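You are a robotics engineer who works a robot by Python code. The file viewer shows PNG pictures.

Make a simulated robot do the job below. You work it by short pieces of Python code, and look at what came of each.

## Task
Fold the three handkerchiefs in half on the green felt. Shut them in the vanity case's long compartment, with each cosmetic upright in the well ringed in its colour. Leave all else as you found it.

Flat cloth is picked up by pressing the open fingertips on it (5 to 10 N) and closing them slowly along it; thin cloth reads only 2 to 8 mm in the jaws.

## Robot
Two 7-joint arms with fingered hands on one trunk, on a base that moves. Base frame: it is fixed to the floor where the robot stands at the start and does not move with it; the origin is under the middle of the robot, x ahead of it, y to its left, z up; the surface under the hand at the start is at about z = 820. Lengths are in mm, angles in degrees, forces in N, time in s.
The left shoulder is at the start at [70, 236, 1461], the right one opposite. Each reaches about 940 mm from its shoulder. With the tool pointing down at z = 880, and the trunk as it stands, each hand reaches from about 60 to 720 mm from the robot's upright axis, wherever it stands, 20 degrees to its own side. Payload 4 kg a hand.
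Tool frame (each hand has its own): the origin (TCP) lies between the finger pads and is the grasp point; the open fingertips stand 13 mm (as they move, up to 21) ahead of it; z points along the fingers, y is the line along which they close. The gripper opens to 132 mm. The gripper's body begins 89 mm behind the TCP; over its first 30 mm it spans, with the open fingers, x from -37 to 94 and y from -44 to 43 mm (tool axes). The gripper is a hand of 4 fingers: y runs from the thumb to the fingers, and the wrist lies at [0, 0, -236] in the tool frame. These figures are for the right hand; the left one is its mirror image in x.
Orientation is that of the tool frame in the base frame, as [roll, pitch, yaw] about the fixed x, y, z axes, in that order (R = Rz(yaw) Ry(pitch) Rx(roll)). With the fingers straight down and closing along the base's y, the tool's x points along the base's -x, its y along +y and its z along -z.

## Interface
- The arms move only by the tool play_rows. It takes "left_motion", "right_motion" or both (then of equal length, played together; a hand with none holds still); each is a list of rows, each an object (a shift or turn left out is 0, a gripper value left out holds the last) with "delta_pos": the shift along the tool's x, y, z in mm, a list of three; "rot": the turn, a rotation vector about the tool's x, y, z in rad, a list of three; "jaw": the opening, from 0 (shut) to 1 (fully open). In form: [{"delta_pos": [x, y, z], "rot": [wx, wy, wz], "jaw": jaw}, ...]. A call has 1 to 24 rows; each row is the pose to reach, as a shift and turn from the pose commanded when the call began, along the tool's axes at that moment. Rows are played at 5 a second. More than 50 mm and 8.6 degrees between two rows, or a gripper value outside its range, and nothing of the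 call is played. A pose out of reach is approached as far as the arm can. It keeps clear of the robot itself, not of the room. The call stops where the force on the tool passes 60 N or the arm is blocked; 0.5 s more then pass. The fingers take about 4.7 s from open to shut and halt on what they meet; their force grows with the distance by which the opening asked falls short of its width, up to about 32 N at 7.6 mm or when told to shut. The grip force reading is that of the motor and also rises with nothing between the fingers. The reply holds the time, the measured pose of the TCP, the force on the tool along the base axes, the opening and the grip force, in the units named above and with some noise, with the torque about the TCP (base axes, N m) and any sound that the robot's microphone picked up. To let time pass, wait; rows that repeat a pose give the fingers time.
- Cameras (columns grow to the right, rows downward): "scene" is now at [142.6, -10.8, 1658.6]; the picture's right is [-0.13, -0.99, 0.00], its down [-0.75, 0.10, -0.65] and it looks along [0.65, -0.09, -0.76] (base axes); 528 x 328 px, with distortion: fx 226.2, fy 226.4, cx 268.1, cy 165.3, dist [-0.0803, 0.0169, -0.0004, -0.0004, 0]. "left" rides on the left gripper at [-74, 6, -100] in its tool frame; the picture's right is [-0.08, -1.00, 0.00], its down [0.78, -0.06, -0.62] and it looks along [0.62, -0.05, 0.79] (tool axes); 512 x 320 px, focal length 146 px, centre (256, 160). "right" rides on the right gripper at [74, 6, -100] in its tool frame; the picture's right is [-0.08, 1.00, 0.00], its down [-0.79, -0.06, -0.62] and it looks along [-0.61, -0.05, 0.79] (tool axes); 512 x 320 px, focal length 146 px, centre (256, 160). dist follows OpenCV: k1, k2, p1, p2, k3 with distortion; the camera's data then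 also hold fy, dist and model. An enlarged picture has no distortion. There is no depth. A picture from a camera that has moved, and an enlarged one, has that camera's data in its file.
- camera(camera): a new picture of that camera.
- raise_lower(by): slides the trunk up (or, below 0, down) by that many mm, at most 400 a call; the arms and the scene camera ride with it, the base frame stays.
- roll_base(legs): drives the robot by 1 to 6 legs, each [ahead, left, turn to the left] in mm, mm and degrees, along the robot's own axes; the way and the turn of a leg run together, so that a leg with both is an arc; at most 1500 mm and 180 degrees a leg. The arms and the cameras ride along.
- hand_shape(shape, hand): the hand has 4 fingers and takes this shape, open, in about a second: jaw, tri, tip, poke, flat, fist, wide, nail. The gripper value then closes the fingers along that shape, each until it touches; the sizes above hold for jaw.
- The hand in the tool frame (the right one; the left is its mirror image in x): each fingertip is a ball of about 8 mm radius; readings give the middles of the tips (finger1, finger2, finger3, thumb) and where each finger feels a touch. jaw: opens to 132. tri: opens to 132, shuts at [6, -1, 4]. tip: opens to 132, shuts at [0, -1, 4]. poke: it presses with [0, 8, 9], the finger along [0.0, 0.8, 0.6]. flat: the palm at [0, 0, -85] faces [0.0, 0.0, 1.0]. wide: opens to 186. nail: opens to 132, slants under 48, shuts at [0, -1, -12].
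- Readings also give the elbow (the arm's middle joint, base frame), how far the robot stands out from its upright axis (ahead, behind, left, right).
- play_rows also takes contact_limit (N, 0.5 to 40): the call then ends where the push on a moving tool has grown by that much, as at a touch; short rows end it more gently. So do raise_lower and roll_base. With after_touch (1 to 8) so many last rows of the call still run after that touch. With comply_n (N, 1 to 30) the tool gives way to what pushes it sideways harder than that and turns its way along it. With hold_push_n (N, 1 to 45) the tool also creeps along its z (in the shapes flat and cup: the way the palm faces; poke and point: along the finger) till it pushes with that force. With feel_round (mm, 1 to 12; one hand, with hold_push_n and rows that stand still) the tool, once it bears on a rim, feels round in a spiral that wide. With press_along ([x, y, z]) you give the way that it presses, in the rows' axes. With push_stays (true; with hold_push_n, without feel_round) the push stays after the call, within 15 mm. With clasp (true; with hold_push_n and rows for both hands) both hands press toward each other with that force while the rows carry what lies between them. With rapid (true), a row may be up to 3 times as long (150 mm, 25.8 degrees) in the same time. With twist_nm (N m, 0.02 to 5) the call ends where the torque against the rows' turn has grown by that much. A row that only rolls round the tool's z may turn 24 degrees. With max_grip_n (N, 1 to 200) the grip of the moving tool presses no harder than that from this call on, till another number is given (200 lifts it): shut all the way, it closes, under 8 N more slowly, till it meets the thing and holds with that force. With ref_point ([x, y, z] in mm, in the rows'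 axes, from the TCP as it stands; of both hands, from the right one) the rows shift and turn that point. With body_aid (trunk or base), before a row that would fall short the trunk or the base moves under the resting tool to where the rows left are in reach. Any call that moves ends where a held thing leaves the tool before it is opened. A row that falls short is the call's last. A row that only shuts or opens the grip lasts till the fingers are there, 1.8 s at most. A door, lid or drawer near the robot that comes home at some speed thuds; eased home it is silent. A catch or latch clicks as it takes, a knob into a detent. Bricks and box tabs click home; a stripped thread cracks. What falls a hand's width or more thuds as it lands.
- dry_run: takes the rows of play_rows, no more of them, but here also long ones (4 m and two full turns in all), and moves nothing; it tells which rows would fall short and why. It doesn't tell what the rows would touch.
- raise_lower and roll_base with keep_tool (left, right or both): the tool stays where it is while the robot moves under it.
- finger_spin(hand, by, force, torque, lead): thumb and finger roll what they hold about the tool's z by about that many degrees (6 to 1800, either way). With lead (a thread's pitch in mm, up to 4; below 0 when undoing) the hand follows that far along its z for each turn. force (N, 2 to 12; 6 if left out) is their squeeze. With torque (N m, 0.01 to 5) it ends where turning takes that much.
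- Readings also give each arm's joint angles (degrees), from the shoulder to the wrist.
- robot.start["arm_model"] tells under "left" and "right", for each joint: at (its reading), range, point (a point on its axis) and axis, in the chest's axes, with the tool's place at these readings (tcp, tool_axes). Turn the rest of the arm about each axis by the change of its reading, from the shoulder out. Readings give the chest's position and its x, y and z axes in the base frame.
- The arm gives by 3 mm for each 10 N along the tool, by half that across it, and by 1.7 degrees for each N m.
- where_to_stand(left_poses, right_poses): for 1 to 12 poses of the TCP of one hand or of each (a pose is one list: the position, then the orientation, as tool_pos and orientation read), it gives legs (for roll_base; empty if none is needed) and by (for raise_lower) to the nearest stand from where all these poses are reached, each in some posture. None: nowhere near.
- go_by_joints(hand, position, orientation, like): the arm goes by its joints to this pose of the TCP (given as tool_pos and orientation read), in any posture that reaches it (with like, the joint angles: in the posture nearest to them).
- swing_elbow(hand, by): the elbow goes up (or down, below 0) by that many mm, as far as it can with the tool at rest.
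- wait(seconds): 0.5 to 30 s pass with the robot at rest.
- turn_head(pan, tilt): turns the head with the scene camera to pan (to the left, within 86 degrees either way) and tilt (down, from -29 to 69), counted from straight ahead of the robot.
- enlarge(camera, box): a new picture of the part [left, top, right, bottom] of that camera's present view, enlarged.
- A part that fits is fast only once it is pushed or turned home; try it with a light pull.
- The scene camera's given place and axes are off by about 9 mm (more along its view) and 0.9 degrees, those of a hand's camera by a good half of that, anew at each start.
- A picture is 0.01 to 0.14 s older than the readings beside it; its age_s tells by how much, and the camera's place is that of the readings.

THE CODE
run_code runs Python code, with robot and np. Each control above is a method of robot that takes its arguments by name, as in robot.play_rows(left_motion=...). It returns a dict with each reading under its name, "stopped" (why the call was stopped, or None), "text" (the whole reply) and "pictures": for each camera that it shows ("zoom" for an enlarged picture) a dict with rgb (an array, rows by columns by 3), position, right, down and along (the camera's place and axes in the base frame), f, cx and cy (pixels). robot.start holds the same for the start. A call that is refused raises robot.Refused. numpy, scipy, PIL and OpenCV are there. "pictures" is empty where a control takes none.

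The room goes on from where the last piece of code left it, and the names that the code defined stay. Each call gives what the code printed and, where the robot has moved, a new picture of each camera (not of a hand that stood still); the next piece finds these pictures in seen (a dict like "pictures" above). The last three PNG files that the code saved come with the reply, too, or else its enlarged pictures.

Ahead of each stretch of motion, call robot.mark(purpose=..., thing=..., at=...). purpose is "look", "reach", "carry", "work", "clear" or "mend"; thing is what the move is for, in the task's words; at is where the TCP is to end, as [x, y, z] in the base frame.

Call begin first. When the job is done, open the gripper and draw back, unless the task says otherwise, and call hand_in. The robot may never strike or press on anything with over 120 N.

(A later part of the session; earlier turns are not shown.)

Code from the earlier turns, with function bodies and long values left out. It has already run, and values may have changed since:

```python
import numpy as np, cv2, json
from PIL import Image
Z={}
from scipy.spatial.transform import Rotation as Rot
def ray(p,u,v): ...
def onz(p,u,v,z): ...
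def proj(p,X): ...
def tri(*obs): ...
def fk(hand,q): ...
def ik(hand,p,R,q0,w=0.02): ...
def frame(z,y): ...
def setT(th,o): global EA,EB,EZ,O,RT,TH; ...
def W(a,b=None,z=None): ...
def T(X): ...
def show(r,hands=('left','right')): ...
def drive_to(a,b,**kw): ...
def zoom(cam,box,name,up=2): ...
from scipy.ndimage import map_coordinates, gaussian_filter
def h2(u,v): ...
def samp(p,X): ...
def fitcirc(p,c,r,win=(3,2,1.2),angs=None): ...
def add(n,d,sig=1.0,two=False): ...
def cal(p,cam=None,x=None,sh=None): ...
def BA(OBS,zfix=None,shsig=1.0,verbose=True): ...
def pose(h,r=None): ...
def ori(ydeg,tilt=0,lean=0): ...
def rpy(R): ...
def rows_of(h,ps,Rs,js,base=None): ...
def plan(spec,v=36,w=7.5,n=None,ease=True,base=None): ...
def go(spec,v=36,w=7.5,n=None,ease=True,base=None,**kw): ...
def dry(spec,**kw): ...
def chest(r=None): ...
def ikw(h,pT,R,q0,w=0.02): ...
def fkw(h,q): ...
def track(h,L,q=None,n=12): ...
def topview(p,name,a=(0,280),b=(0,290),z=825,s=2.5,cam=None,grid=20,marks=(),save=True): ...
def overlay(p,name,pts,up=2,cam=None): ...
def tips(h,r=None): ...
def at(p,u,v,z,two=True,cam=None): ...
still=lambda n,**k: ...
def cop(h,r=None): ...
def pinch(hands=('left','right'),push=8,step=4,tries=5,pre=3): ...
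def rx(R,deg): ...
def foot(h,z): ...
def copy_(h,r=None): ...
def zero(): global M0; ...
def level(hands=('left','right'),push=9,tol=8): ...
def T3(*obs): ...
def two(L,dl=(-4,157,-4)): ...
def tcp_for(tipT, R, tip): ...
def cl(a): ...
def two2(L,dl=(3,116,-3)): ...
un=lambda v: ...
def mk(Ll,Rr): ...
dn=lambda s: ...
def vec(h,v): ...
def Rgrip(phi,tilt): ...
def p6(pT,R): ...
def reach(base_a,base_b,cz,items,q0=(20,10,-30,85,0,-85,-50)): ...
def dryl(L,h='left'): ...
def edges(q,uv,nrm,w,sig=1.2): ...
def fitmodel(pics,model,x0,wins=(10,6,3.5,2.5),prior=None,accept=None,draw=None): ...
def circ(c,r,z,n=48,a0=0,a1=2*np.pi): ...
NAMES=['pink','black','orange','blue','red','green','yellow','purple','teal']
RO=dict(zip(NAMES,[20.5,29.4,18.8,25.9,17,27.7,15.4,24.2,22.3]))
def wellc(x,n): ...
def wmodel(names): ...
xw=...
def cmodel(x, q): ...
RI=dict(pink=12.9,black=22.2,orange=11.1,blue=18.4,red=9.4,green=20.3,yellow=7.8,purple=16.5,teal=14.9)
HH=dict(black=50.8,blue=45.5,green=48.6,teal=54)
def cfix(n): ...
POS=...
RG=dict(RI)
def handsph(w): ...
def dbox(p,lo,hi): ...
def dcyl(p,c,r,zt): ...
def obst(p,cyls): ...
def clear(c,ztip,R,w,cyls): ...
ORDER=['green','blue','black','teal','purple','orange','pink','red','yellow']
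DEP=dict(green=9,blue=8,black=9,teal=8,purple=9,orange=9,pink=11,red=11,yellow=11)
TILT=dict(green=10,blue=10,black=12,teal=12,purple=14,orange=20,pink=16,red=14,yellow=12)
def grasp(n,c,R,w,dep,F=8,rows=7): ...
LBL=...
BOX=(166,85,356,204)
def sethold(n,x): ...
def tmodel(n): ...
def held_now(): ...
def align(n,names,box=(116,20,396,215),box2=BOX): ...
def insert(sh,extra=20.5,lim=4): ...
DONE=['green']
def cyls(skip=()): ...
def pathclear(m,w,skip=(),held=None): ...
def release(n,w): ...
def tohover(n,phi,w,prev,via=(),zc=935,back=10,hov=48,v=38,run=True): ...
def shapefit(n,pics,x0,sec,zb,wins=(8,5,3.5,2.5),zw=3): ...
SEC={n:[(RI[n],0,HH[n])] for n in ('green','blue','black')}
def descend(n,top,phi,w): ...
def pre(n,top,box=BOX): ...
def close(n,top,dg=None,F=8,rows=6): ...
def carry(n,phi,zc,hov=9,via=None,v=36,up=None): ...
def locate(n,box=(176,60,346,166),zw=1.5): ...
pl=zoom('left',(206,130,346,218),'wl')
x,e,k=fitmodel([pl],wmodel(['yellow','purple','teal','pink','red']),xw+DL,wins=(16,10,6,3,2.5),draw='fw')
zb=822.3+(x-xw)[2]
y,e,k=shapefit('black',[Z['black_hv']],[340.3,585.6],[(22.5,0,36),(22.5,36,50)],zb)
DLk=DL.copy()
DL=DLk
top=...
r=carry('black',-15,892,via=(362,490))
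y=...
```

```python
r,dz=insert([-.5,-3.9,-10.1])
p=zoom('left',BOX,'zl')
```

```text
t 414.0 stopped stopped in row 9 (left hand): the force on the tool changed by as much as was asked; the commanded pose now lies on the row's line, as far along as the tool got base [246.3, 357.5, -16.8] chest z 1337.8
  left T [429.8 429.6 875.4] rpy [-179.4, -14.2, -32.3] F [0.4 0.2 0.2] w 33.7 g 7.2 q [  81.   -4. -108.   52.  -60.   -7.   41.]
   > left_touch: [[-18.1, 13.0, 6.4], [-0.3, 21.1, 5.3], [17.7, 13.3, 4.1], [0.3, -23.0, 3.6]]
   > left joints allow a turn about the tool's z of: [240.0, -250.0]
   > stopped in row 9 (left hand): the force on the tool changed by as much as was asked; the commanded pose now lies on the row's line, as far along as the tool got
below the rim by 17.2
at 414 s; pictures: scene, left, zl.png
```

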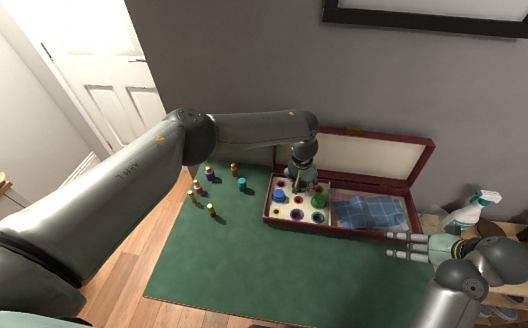

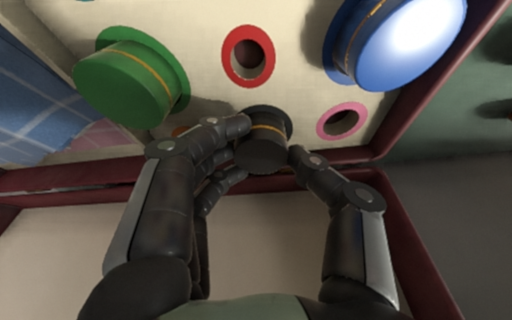

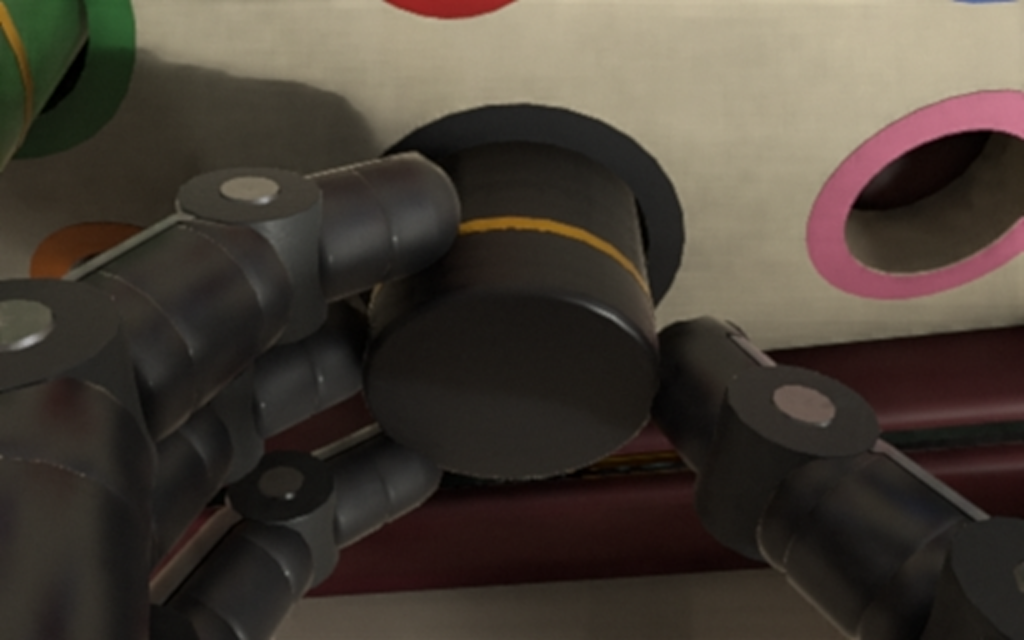

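```python
r=release('black',54); DONE.append('black'); DL=np.array([-7.6,-4.5,-.5,0])
TILT['teal']=6; DEP['teal']=7.5
print([(ph,)+tuple(str(v) for v in clear(wellc(xw,'teal'),831.4+HH['teal']-7.5,Rgrip(ph,6),36,cyls(('teal',)))) for ph in (30,15,0,-15,-30,-45)])
for pic in ('cos2','cos1b'):
    print(shapefit('teal',[Z[pic]],POS['teal'],[(15.4,0,38),(13.8,38,54)],821.5,wins=(8,5,3,2.5)))
SEC['teal']=[(15.4,0,38),(13.8,38,54)]
r=tohover('teal',-10,40,'black',via=[(418,470,928,.2),(405,570,930,.7)])
if r: top=locate('teal')
```

```text
t 416.1 stopped None base [246.3, 357.5, -16.8] chest z 1337.8
  left T [429.8 430.6 875.1] rpy [-179.4, -14.2, -32.3] F [0.  0.3 0.1] w 54.8 g 0.0 q [  81.   -3. -108.   52.  -60.   -7.   41.]
   > left joints allow a turn about the tool's z of: [240.0, -250.0]
[[-22.8  34.6   5.7]
 [  0.4  34.7   5.2]
 [ 22.9  34.8   4.5]
 [  0.4 -37.3   4. ]]
[(30, '-0.8', 'green'), (15, '5.2', 'div'), (0, '2.7', 'front'), (-15, '1.0', 'front'), (-30, '1.0', 'front'), (-45, '1.0', 'front')]
(array([412.411, 649.687, 821.5  ,  15.31 ,  13.767,  38.   ,  54.011]), 0.15, 80)
(array([412.947, 649.824, 821.5  ,  15.343,  13.77 ,  38.   ,  54.098]), 0.14, 80)
10 every row is in reach (14.4, 'lid', 0)
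t 418.7 stopped None base [246.3, 357.5, -16.8] chest z 1338.4
  left T [395.6 648.6 927.5] rpy [179.5, -6.0, -26.8] F [0.1 0.2 0.1] w 40.3 g 0.0 q [  87.   28. -103.   77.  -70.   -3.   39.]
   > left joints allow a turn about the tool's z of: [230.0, -140.0]
teal base at [404.7 643.4 821.9   0.    0. ] 0.3 76 offset [-7.3 -5.9  0.4]
at 419 s; pictures: scene, left, teal_hv.png, fc.png
```

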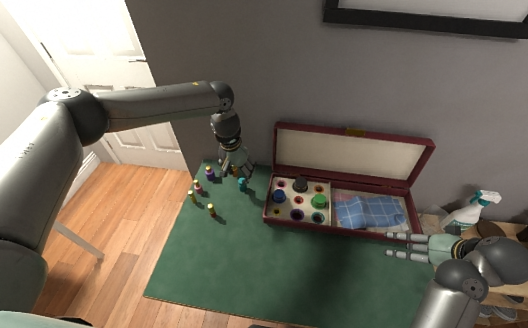

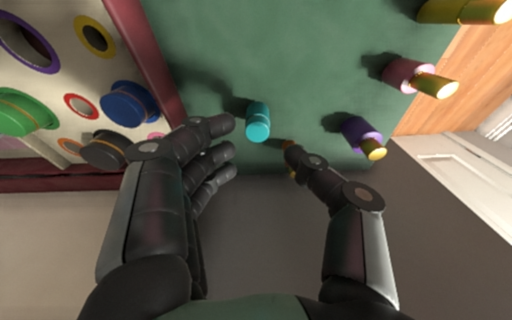

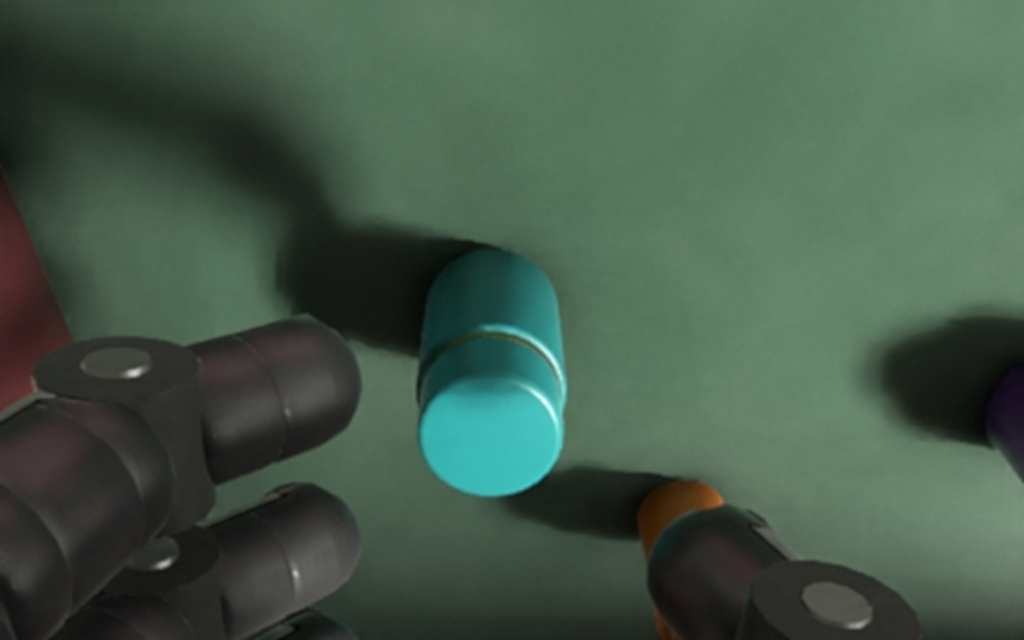

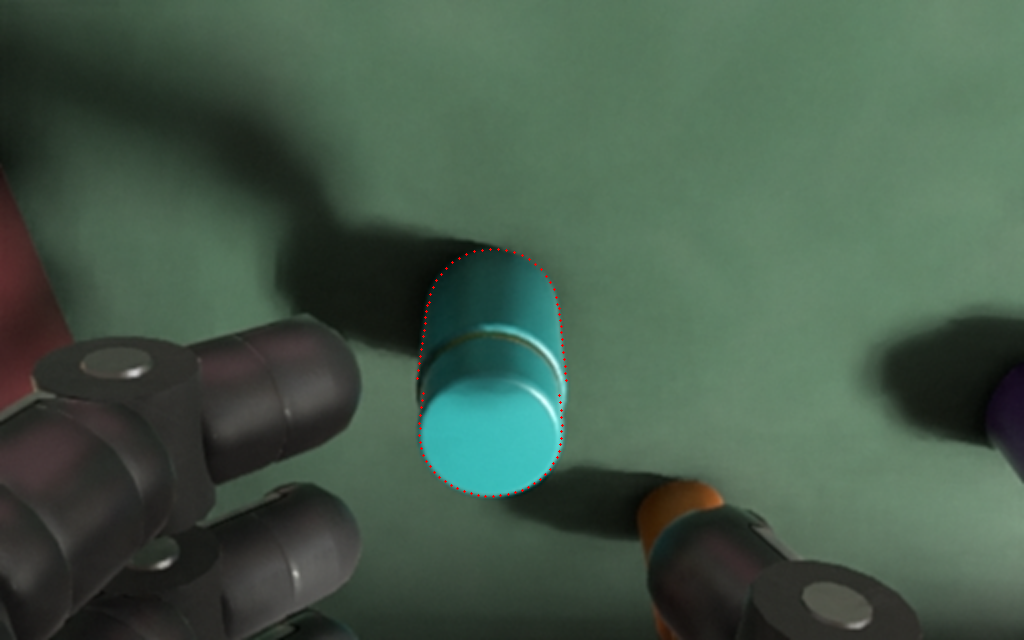

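```python
def close(n,top,dg=None,F=8,rows=4,w=0):
    d=[0,0,0] if dg is None or np.hypot(dg[0],dg[1])<1.2 else [float(dg[0]),float(dg[1]),0]
    robot.mark(purpose='reach',thing=LBL[n],at=pose('left')[0].tolist())
    r=robot.play_rows(left_motion=([{'delta_pos':d}] if any(d) else [])+[{'delta_pos':d,'jaw':w/132} for _ in range(rows)],max_grip_n=F); show(r,['left']); print(np.round(r['left_fingertips'],1))
    p=zoom('left',BOX,n+'_in'); x0=np.r_[np.array(top)-[0,0,HH[n]],0,0]
    y,e,k=fitmodel([p],tmodel(n),x0,wins=(10,6,3.5,2.5),prior=lambda y:np.r_[(y[2]-x0[2])*6,y[3:]*3],draw='fc'); print('in hand',y.round(1),e,k,'moved',(y-x0).round(1))
    sethold(n,y[:3]+[0,0,HH[n]]); return r,y
r=descend('teal',top,-10,40)
if r:
    top,dg=pre('teal',top)
    if np.abs(dg).max()<3 and np.linalg.norm(r['left_wrist_force'])<1.5: r,y=close('teal',top,dg,w=19)
```

```text
(35.4, 'orange', 4)
t 420.6 stopped None base [246.3, 357.6, -16.8] chest z 1337.6
  left T [408.3 645.3 873. ] rpy [-180.0, -5.8, -26.9] F [0.  0.3 0.3] w 40.3 g 0.0 q [  83.   24. -107.   68.  -64.   -2.   36.]
   > left joints allow a turn about the tool's z of: [230.0, -150.0]
top [404.7 643.5 875.9] 0.47 77 grip point off centre by [-0.6  0.  -0.3]
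t 422.4 stopped None base [246.3, 357.6, -16.8] chest z 1337.6
  left T [408.3 645.3 873.3] rpy [-180.0, -5.8, -26.9] F [-0.1  0.3  0.8] w 21.6 g 7.8 q [  83.   24. -107.   68.  -64.   -2.   36.]
   > left_touch: [-, [0.4, 16.0, 5.7], -, [-0.7, -11.3, 2.7]]
   > left joints allow a turn about the tool's z of: [230.0, -150.0]
[[-23.7  13.8   4. ]
 [  0.   21.6   5.7]
 [ 23.1  15.9   3.7]
 [ -0.1 -18.7   3.4]]
in hand [405.  642.6 822.    0.1  -0.4] 0.53 59 moved [ 0.3 -1.   0.   0.1 -0.4]
at 422 s; pictures: scene, left, teal_pre.png, teal_in.png, fc.png
```

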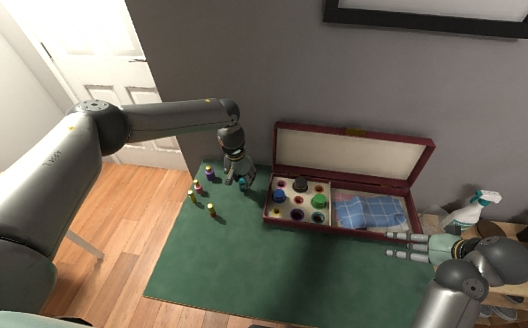

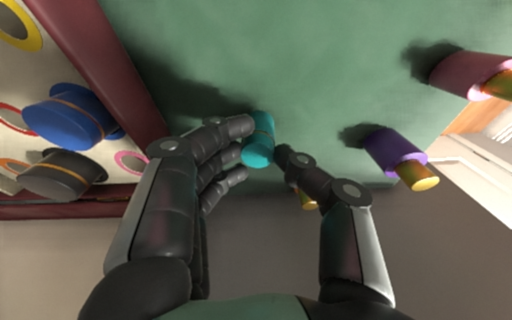

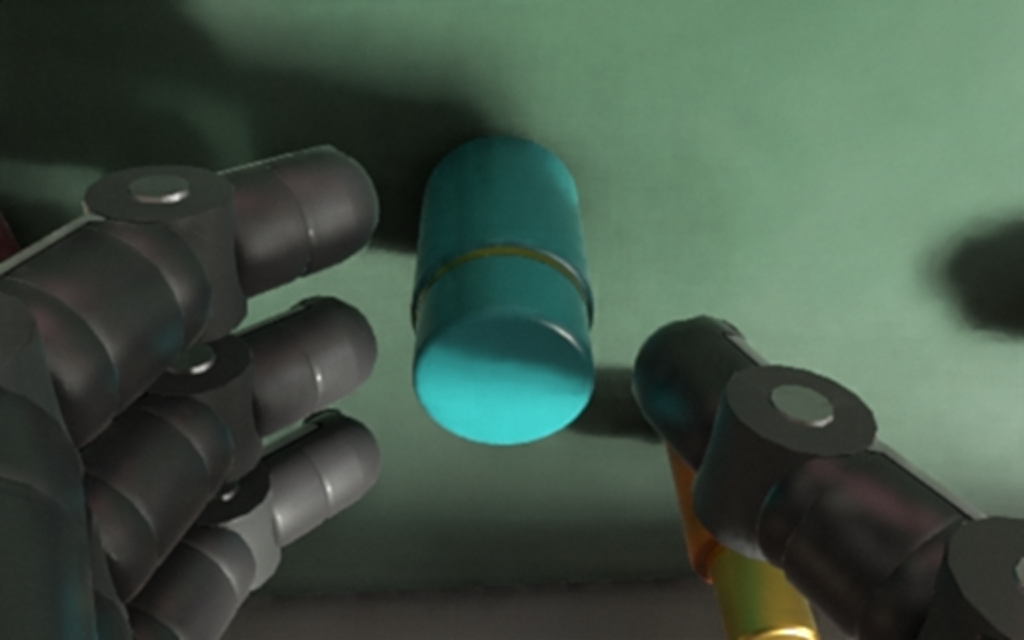

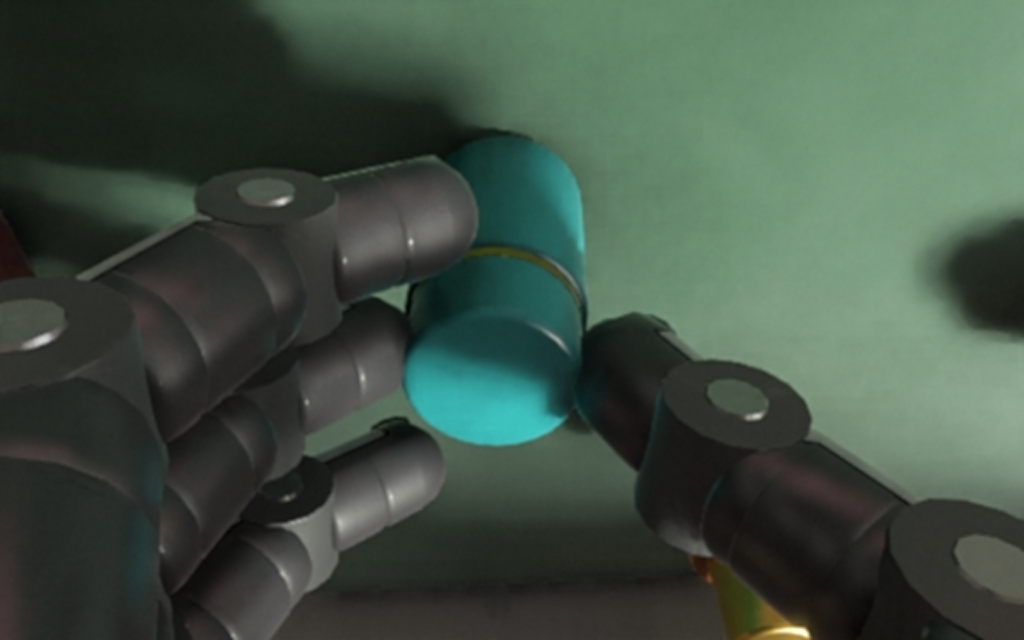

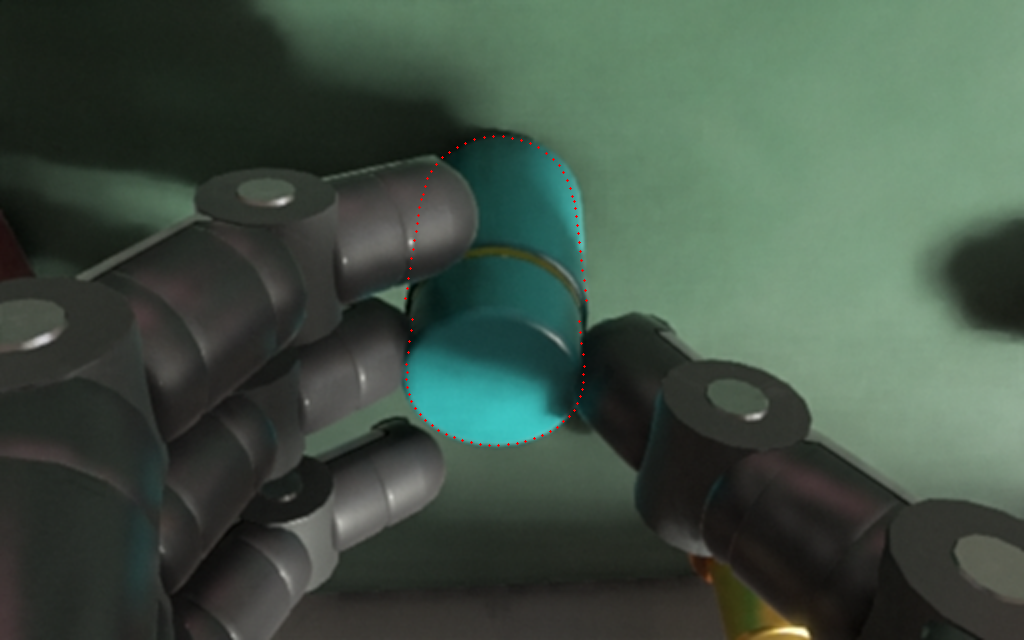

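```python
r=carry('teal',10,884,via=(325,530))
if r: c,y,x0,xx=align('teal',['yellow','purple','red','teal','green','orange'])
```

```text
13 every row is in reach hand (23.2, 'green', 12) item (8.4, 12)
t 425.7 stopped None base [246.3, 357.6, -16.8] chest z 1337.5
  left T [307.1 366.  907.6] rpy [-180.0, -6.1, -7.0] F [-0.1  0.4 -0.3] w 20.0 g 6.6 q [  87.  -10. -109.   66.  -71.   -2.   88.]
   > left_touch: [-, [0.7, 15.5, 6.2], -, [0.4, -12.1, 3.6]]
   > left joints allow a turn about the tool's z of: [160.0, -90.0]
tray [365.7 426.9 858.2  -2.8] 1.01 97 offset [ -9.4 -10.3   8.8  -1.4]
held: expected [305.3 362.4 856.2  -0.3  -0.1] fit [304.8 364.2 855.    1.1  -2.1] 0.3 70
well [302.6 359.4 858.2] shift needed [-2.3 -4.8  3.2] by expected [-2.7 -3.   2. ]
at 426 s; pictures: scene, left, fw.png, hv2.png, fc.png
```

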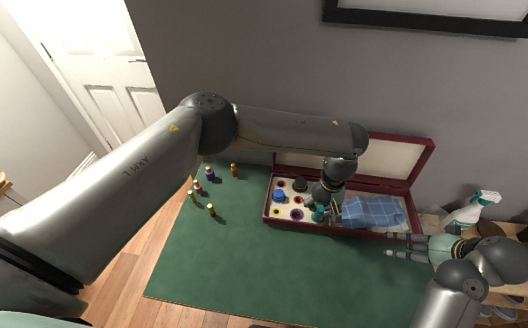

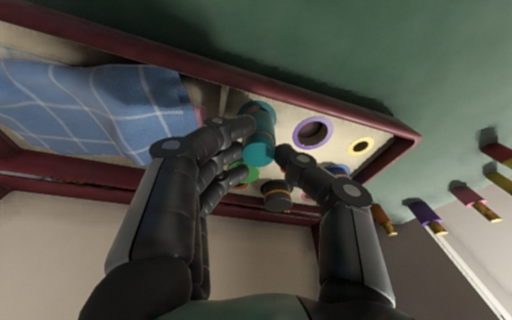

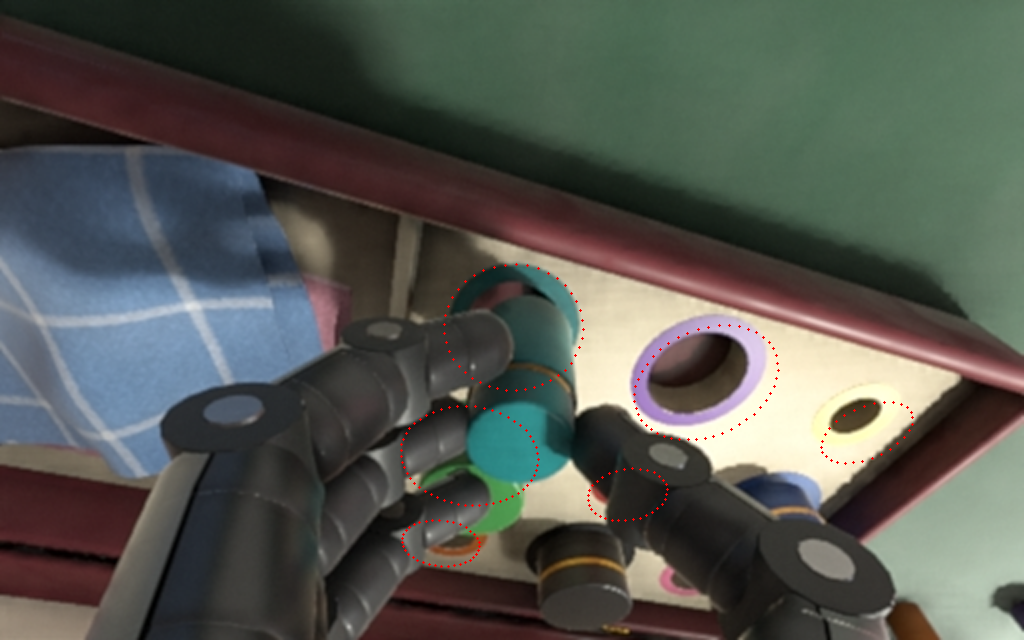

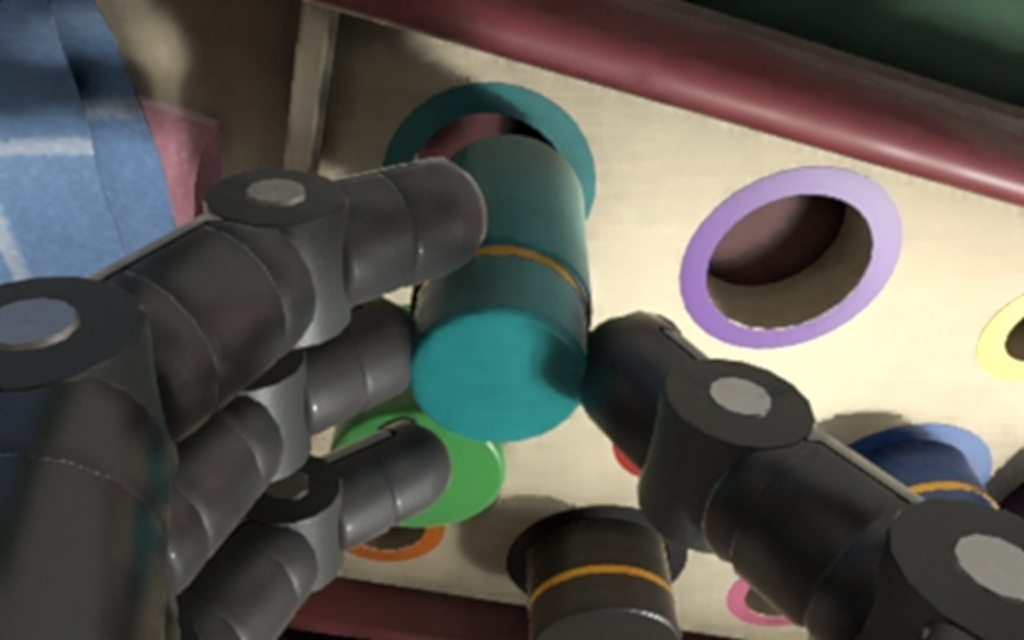

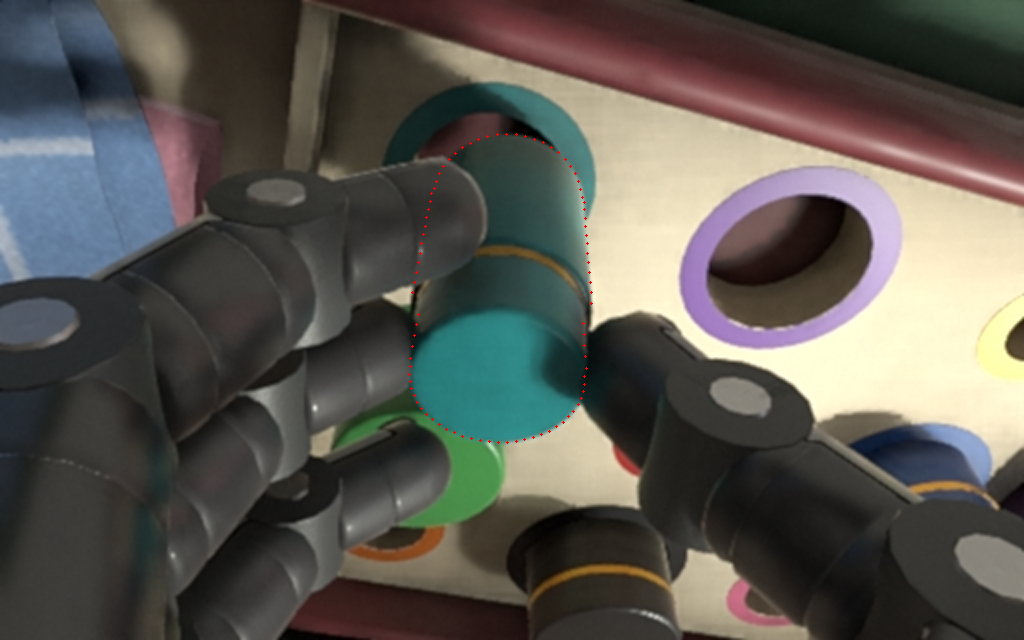

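```python
import colorsys
HUE=dict(pink=335,orange=25,blue=220,red=355,green=125,yellow=52,purple=272,teal=182)
def ringok(name,v):
    hsv=cv2.cvtColor(np.clip(v,0,255).astype(np.uint8)[None],cv2.COLOR_RGB2HSV)[0].astype(float)
    if name=='black': return (hsv[:,2]<75)
    dh=np.abs((hsv[:,0]*2-HUE[name]+180)%360-180); return (dh<22)&(hsv[:,1]>(85 if name in('yellow','orange') else 40))
def trayfit(p,names,draw='fw'):
    q=cal(p); im=gaussian_filter(p['rgb'].astype(float),(.7,.7,0)); x0=xw+DL
    def col(X):
        uv=proj(q,W(X)); ok=(uv[:,0]>1)&(uv[:,0]<im.shape[1]-2)&(uv[:,1]>1)&(uv[:,1]<im.shape[0]-2)
        return np.stack([map_coordinates(im[...,c],[uv[:,1],uv[:,0]],order=1,mode='nearest') for c in range(3)],1),ok
    def good(x,n,d=1.3):
        c=wellc(x,n); m=int(RO[n]*2); vi,ok=col(circ(c,RO[n]-d,x[2],m)); vo,ok2=col(circ(c,RO[n]+d,x[2],m))
        cream=(vo[:,0]>=vo[:,2]+4)&(vo.max(1)>70)&((vo.max(1)-vo.min(1))<.33*vo.max(1))&(np.abs(vo[:,0]-vo[:,1])<.13*vo.max(1))
        return ok&ok2&ringok(n,vi)&cream
    best=max((sum(good(x0+[da,db,dz,0],n).sum() for n in names),-abs(da)-abs(db)-2*abs(dz),da,db,dz) for da in np.arange(-6,6.1,1.5) for db in np.arange(-6,6.1,1.5) for dz in (-2,0,2))
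    x=x0+[*best[2:],0]
    for it in range(2):
        mask=np.concatenate([good(x,n,1.8) for n in names])
        x,e,k=fitmodel([p],wmodel(names),x,wins=(4,2.5),prior=lambda y:[(y[2]-x0[2])*.3,(y[3]-xw[3])*2],accept=lambda K,a,b:mask,draw=draw)
    print('tray offset',(x-xw).round(1),e,k,'of',mask.sum()); return x
def align(n,box=(126,20,406,195),box2=BOX):
    xx=trayfit(zoom('left',box,'hv'),NAMES)
    p2=zoom('left',box2,'hv2'); x0=held_now()
    y,e,k=fitmodel([p2],tmodel(n),x0,wins=(8,5,3.5,2.5),prior=lambda y:np.r_[(y[:2]-x0[:2])*.5,(y[2]-x0[2])*3,(y[3:]-x0[3:])*.5],draw='fc'); print('held: expected',x0.round(1),'fit',y.round(1),e,k)
    c=wellc(xx,n); print('well',c.round(1),'shift needed',(c-y[:3]).round(1),'by expected',(c-x0[:3]).round(1)); return c,y,x0,xx
c,y,x0,xx=align('teal')
```

```text
tray offset [-7.7 -7.4 -1.8  0.3] 0.19 90 of 94
held: expected [305.3 362.4 856.2  -0.3  -0.1] fit [304.5 364.1 856.1  -0.1  -2.3] 0.34 71
well [306.2 360.4 847.6] shift needed [ 1.8 -3.6 -8.6] by expected [ 1.  -1.9 -8.7]
at 426 s; pictures: fw.png, hv2.png, fc.png
```

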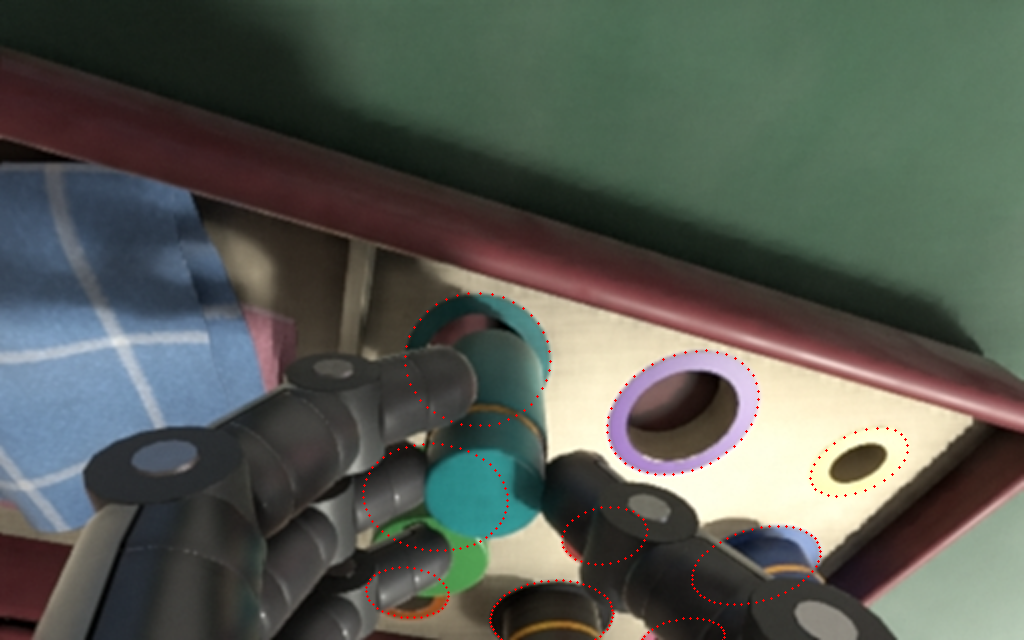

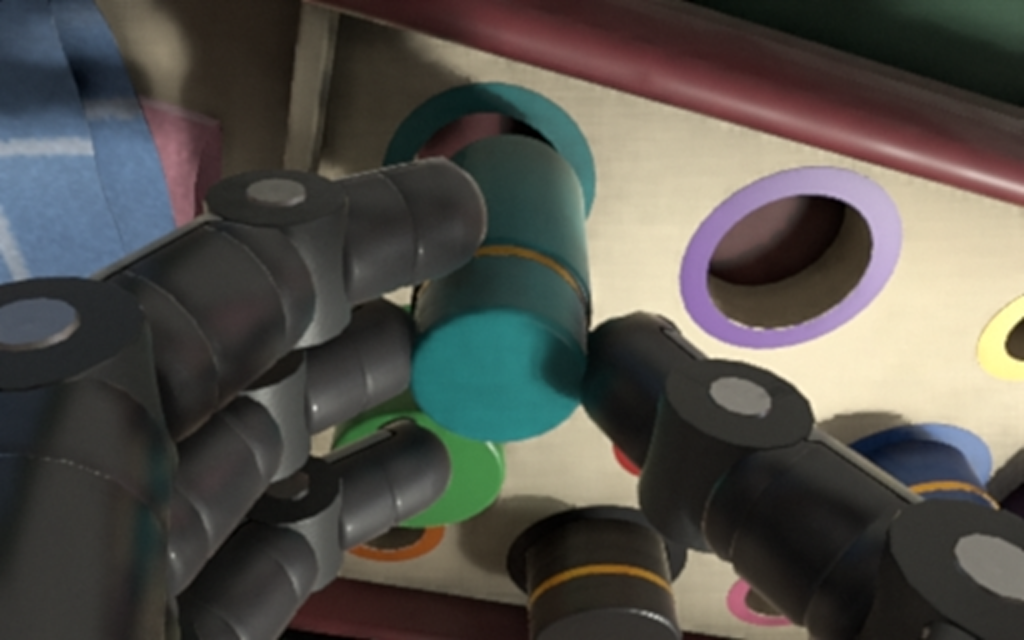

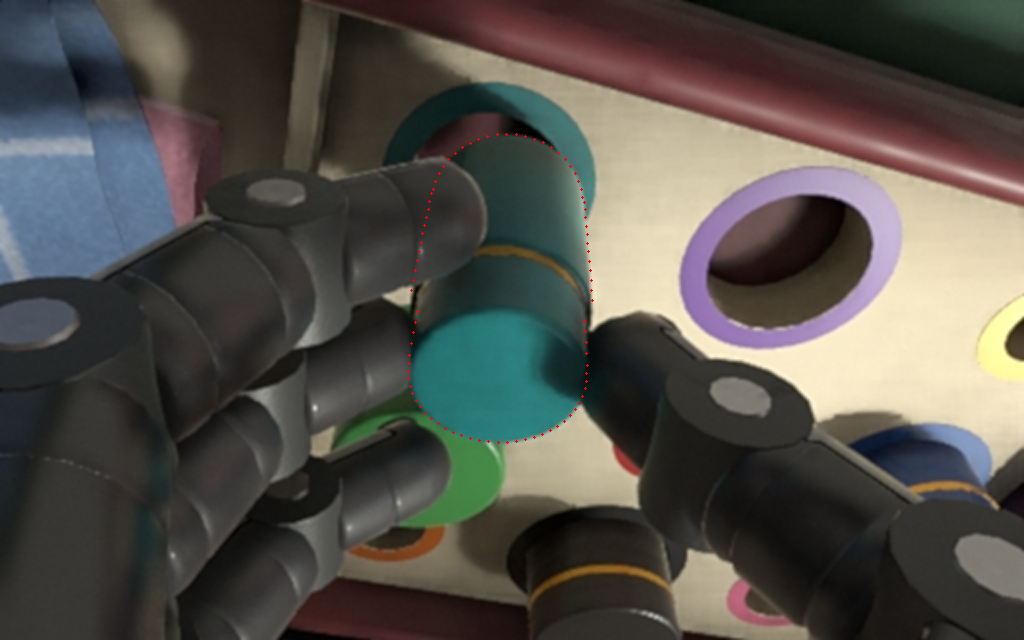

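```python
def insert(sh,lean=(0,0),bot=None,extra=20.5,lim=4):
    p0,R0=pose('left'); D=-sh[2]; zs=[D*.3,D*.65]+list(np.arange(D,D+extra+.1,3.5))+[D+extra+1]
    rv=np.radians([lean[1],-lean[0],0]); arm=T(p0)-(held_now()[:3] if bot is None else np.array(bot)); ex=Rot.from_rotvec(rv).apply(arm)-arm
    rows=[]
    for i,z in enumerate(zs):
        f=min(1,(i+1)/1.5); rows.append({'delta_pos':vec('left',f*(np.array([sh[0],sh[1],0])+ex)+[0,0,-z]).round(2).tolist(),'rot':vec('left',f*rv).round(5).tolist()})
    r=robot.play_rows(left_motion=rows,contact_limit=lim); show(r,['left']); dz=T(p0)[2]-T(pose('left')[0])[2]-D
    print('below the rim by',round(dz,1)); return r,dz
r,dz=insert([1.3,-3.5,-8.6],lean=(0,-2.2))
p=zoom('left',BOX,'zl')
```

```text
t 428.2 stopped stopped in row 9 (left hand): the force on the tool changed by as much as was asked; the commanded pose now lies on the row's line, as far along as the tool got base [246.3, 357.5, -16.8] chest z 1337.5
  left T [308.6 364.2 880.9] rpy [178.1, -5.9, -6.9] F [0.1 0.1 0.8] w 20.2 g 5.3 q [  84.  -10. -110.   65.  -68.   -4.   86.]
   > left_touch: [-, [-0.4, 16.0, 6.3], -, [-0.2, -12.6, 3.7]]
   > left joints allow a turn about the tool's z of: [280.0, -100.0]
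   > stopped in row 9 (left hand): the force on the tool changed by as much as was asked; the commanded pose now lies on the row's line, as far along as the tool got
below the rim by 18.1
at 428 s; pictures: scene, left, zl.png
```

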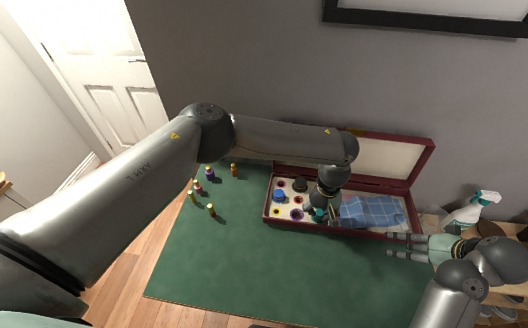

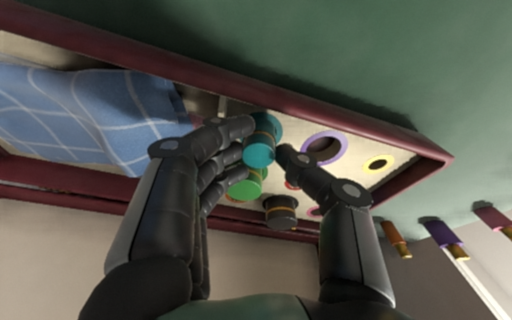

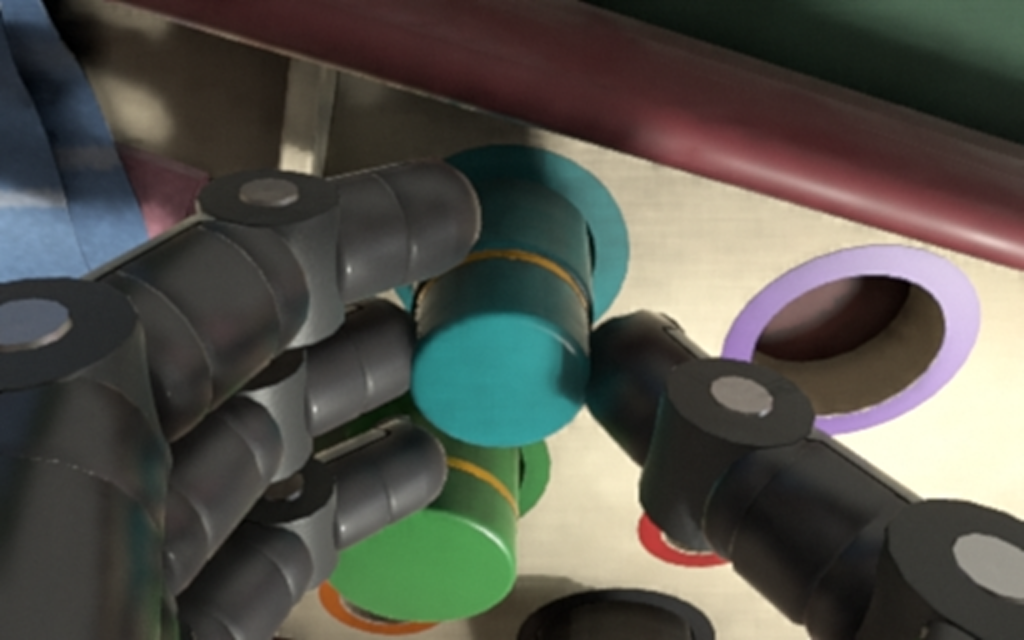

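```python
r=release('teal',37); DONE.append('teal')
zoom('scene',(180,155,252,222),'cos3')
G0={'purple':[(17.2,0,42),(9.5,42,62)],'orange':[(11.9,0,45),(7.8,45,66)],'pink':[(13.7,0,34),(6.8,34,65)],'red':[(10,0,30),(9,30,66)],'yellow':[(8.5,0,42),(8,42,65)]}
for n,sec in G0.items():
    y,e,k=shapefit(n,[Z['cos3']],POS[n],sec,821.5,wins=(12,8,5,3,2.5)); print(n,y.round(1),e,k); POS[n]=tuple(y[:2]); G0[n]=[(y[3],0,y[5]),(y[4],y[5],y[6])]; SEC[n]=G0[n]; HH[n]=y[6]
q=cal(Z['cos3']); im=np.array(Image.open('cos3.png'))
for n in G0:
    for c_ in tmodel(n)(np.r_[POS[n],821.5,0,0],q):
        for u in proj(q,W(c_)): cv2.circle(im,(int(round(u[0]*2+.5)),int(round(u[1]*2+.5))),1,(255,0,0),-1)
Image.fromarray(im).save('fc.png')
```

```text
t 430.2 stopped None base [246.3, 357.6, -16.8] chest z 1337.5
  left T [308.4 365.  880.8] rpy [178.1, -5.9, -7.0] F [0.1 0.  0.1] w 36.3 g 0.0 q [  84.   -9. -110.   65.  -68.   -4.   86.]
   > left joints allow a turn about the tool's z of: [280.0, -100.0]
[[-23.   26.7   5.2]
 [  0.2  25.7   5.2]
 [ 22.2  26.3   5.1]
 [  0.6 -27.8   4.1]]
purple [446.3 788.5 821.5  16.8   9.6  42.   65.5] 0.18 92
orange [475.2 697.3 821.5  11.8   8.1  45.   65.8] 0.18 95
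pink [376.6 812.4 821.5  13.1   7.4  34.   52.8] 0.26 82
red [284.3 727.6 821.5   9.7   8.9  30.   66.1] 0.28 92
yellow [328.2 815.3 821.5   8.    8.   42.   63.9] 0.2 90
at 430 s; pictures: scene, left, cos3.png, fc.png
```

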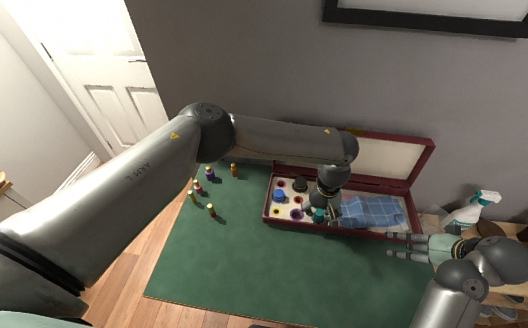

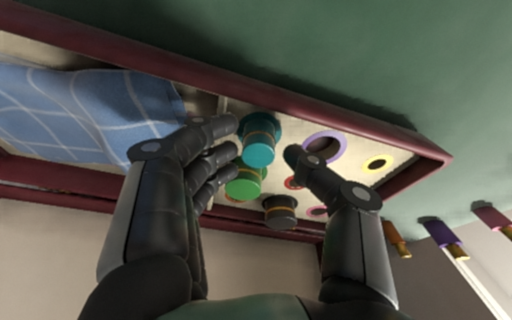

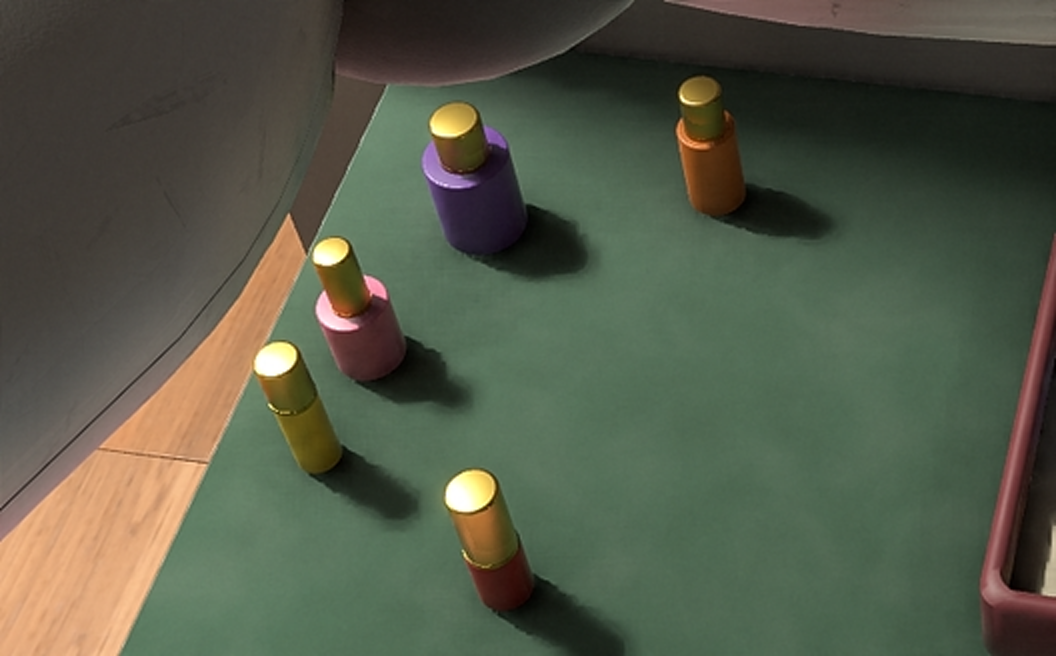

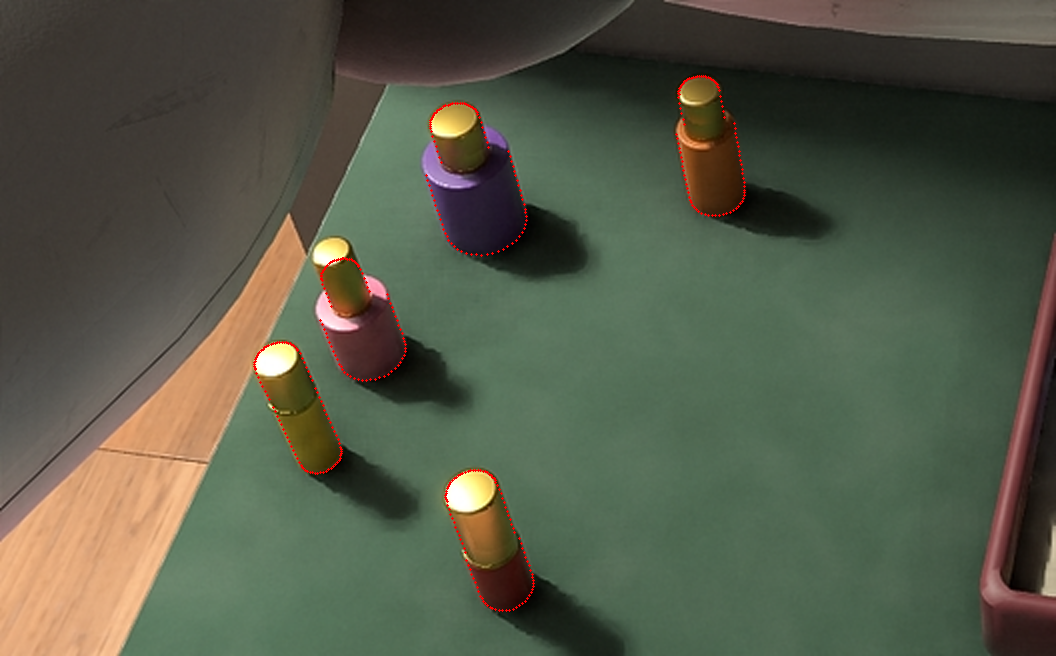

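```python
y,e,k=shapefit('pink',[Z['cos3']],POS['pink'],[(13.2,0,33),(7.2,33,64.5)],821.5,wins=(3,2.5)); print(y.round(1),e,k)
SEC['pink']=[(y[3],0,y[5]),(y[4],y[5],y[6])]; HH['pink']=y[6]; POS['pink']=tuple(y[:2])
for n in G0: RG[n]=SEC[n][1][0]; RI[n]=SEC[n][0][0]
TILT.update(purple=10,orange=18,pink=16,red=12,yellow=8); DEP.update(purple=10,orange=10,pink=11,red=11,yellow=10)
for i,n in enumerate(ORDER[4:]):
    cy={k:(POS[k],RI[k],821.5+HH[k]) for k in ORDER[5+i:]}; cy.update({k:(wellc(xw,k),RI[k],831.4+HH[k]) for k in ORDER[:4+i]})
    print(n,'pick',[(ph,)+tuple(str(v) for v in clear(POS[n],821.5+HH[n]-DEP[n],Rgrip(ph,TILT[n]),2*RG[n]+14,cy)) for ph in (10,0,-10)],'place',[(ph,)+tuple(str(v) for v in clear(wellc(xw,n),831.4+HH[n]-DEP[n],Rgrip(ph,TILT[n]),2*RG[n]+10,cy)) for ph in (10,0,-10,-20)])
DL=np.array([-7.6,-5.5,0,0])
r=tohover('purple',0,33,'teal',via=[(318,420,945,.1),(400,680,945,.7)])
if r: top=locate('purple')
```

```text
[376.5 812.4 821.5  13.1   7.2  33.   65.7] 0.2 91
purple pick [(10, '34.1', 'orange'), (0, '32.5', 'orange'), (-10, '31.9', 'orange')] place [(10, '11.5', 'front'), (0, '9.5', 'front'), (-10, '8.6', 'front'), (-20, '8.4', 'front')]
orange pick [(10, '30.6', 'wall'), (0, '34.5', 'wall'), (-10, '38.9', 'wall')] place [(10, '4.3', 'lid'), (0, '7.7', 'lid'), (-10, '10.1', 'green'), (-20, '5.6', 'green')]
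pink pick [(10, '25.8', 'yellow'), (0, '20.3', 'yellow'), (-10, '14.7', 'yellow')] place [(10, '4.1', 'lid'), (0, '7.2', 'lid'), (-10, '11.1', 'lid'), (-20, '7.4', 'blue')]
red pick [(10, '56.4', 'yellow'), (0, '51.2', 'yellow'), (-10, '45.5', 'yellow')] place [(10, '9.8', 'black'), (0, '14.2', 'black'), (-10, '13.8', 'purple'), (-20, '7.7', 'purple')]
yellow pick [(10, '99', ''), (0, '99', ''), (-10, '99', '')] place [(10, '8.7', 'purple'), (0, '8.7', 'front'), (-10, '7.8', 'front'), (-20, '6.3', 'purple')]
15 every row is in reach (15.1, 'green', 0)
t 434.2 stopped None base [246.3, 357.6, -16.7] chest z 1338.3
  left T [431.  786.1 939.4] rpy [179.7, -9.9, -17.0] F [0.  0.3 0.1] w 33.0 g 0.0 q [  95.   38. -117.   74.  -60.    4.   38.]
   > left joints allow a turn about the tool's z of: [220.0, -150.0]
purple base at [439.  781.  823.4   0.   -0. ] 0.37 84 offset [-7.3 -7.6  1.9]
at 434 s; pictures: scene, left, purple_hv.png, fc.png
```

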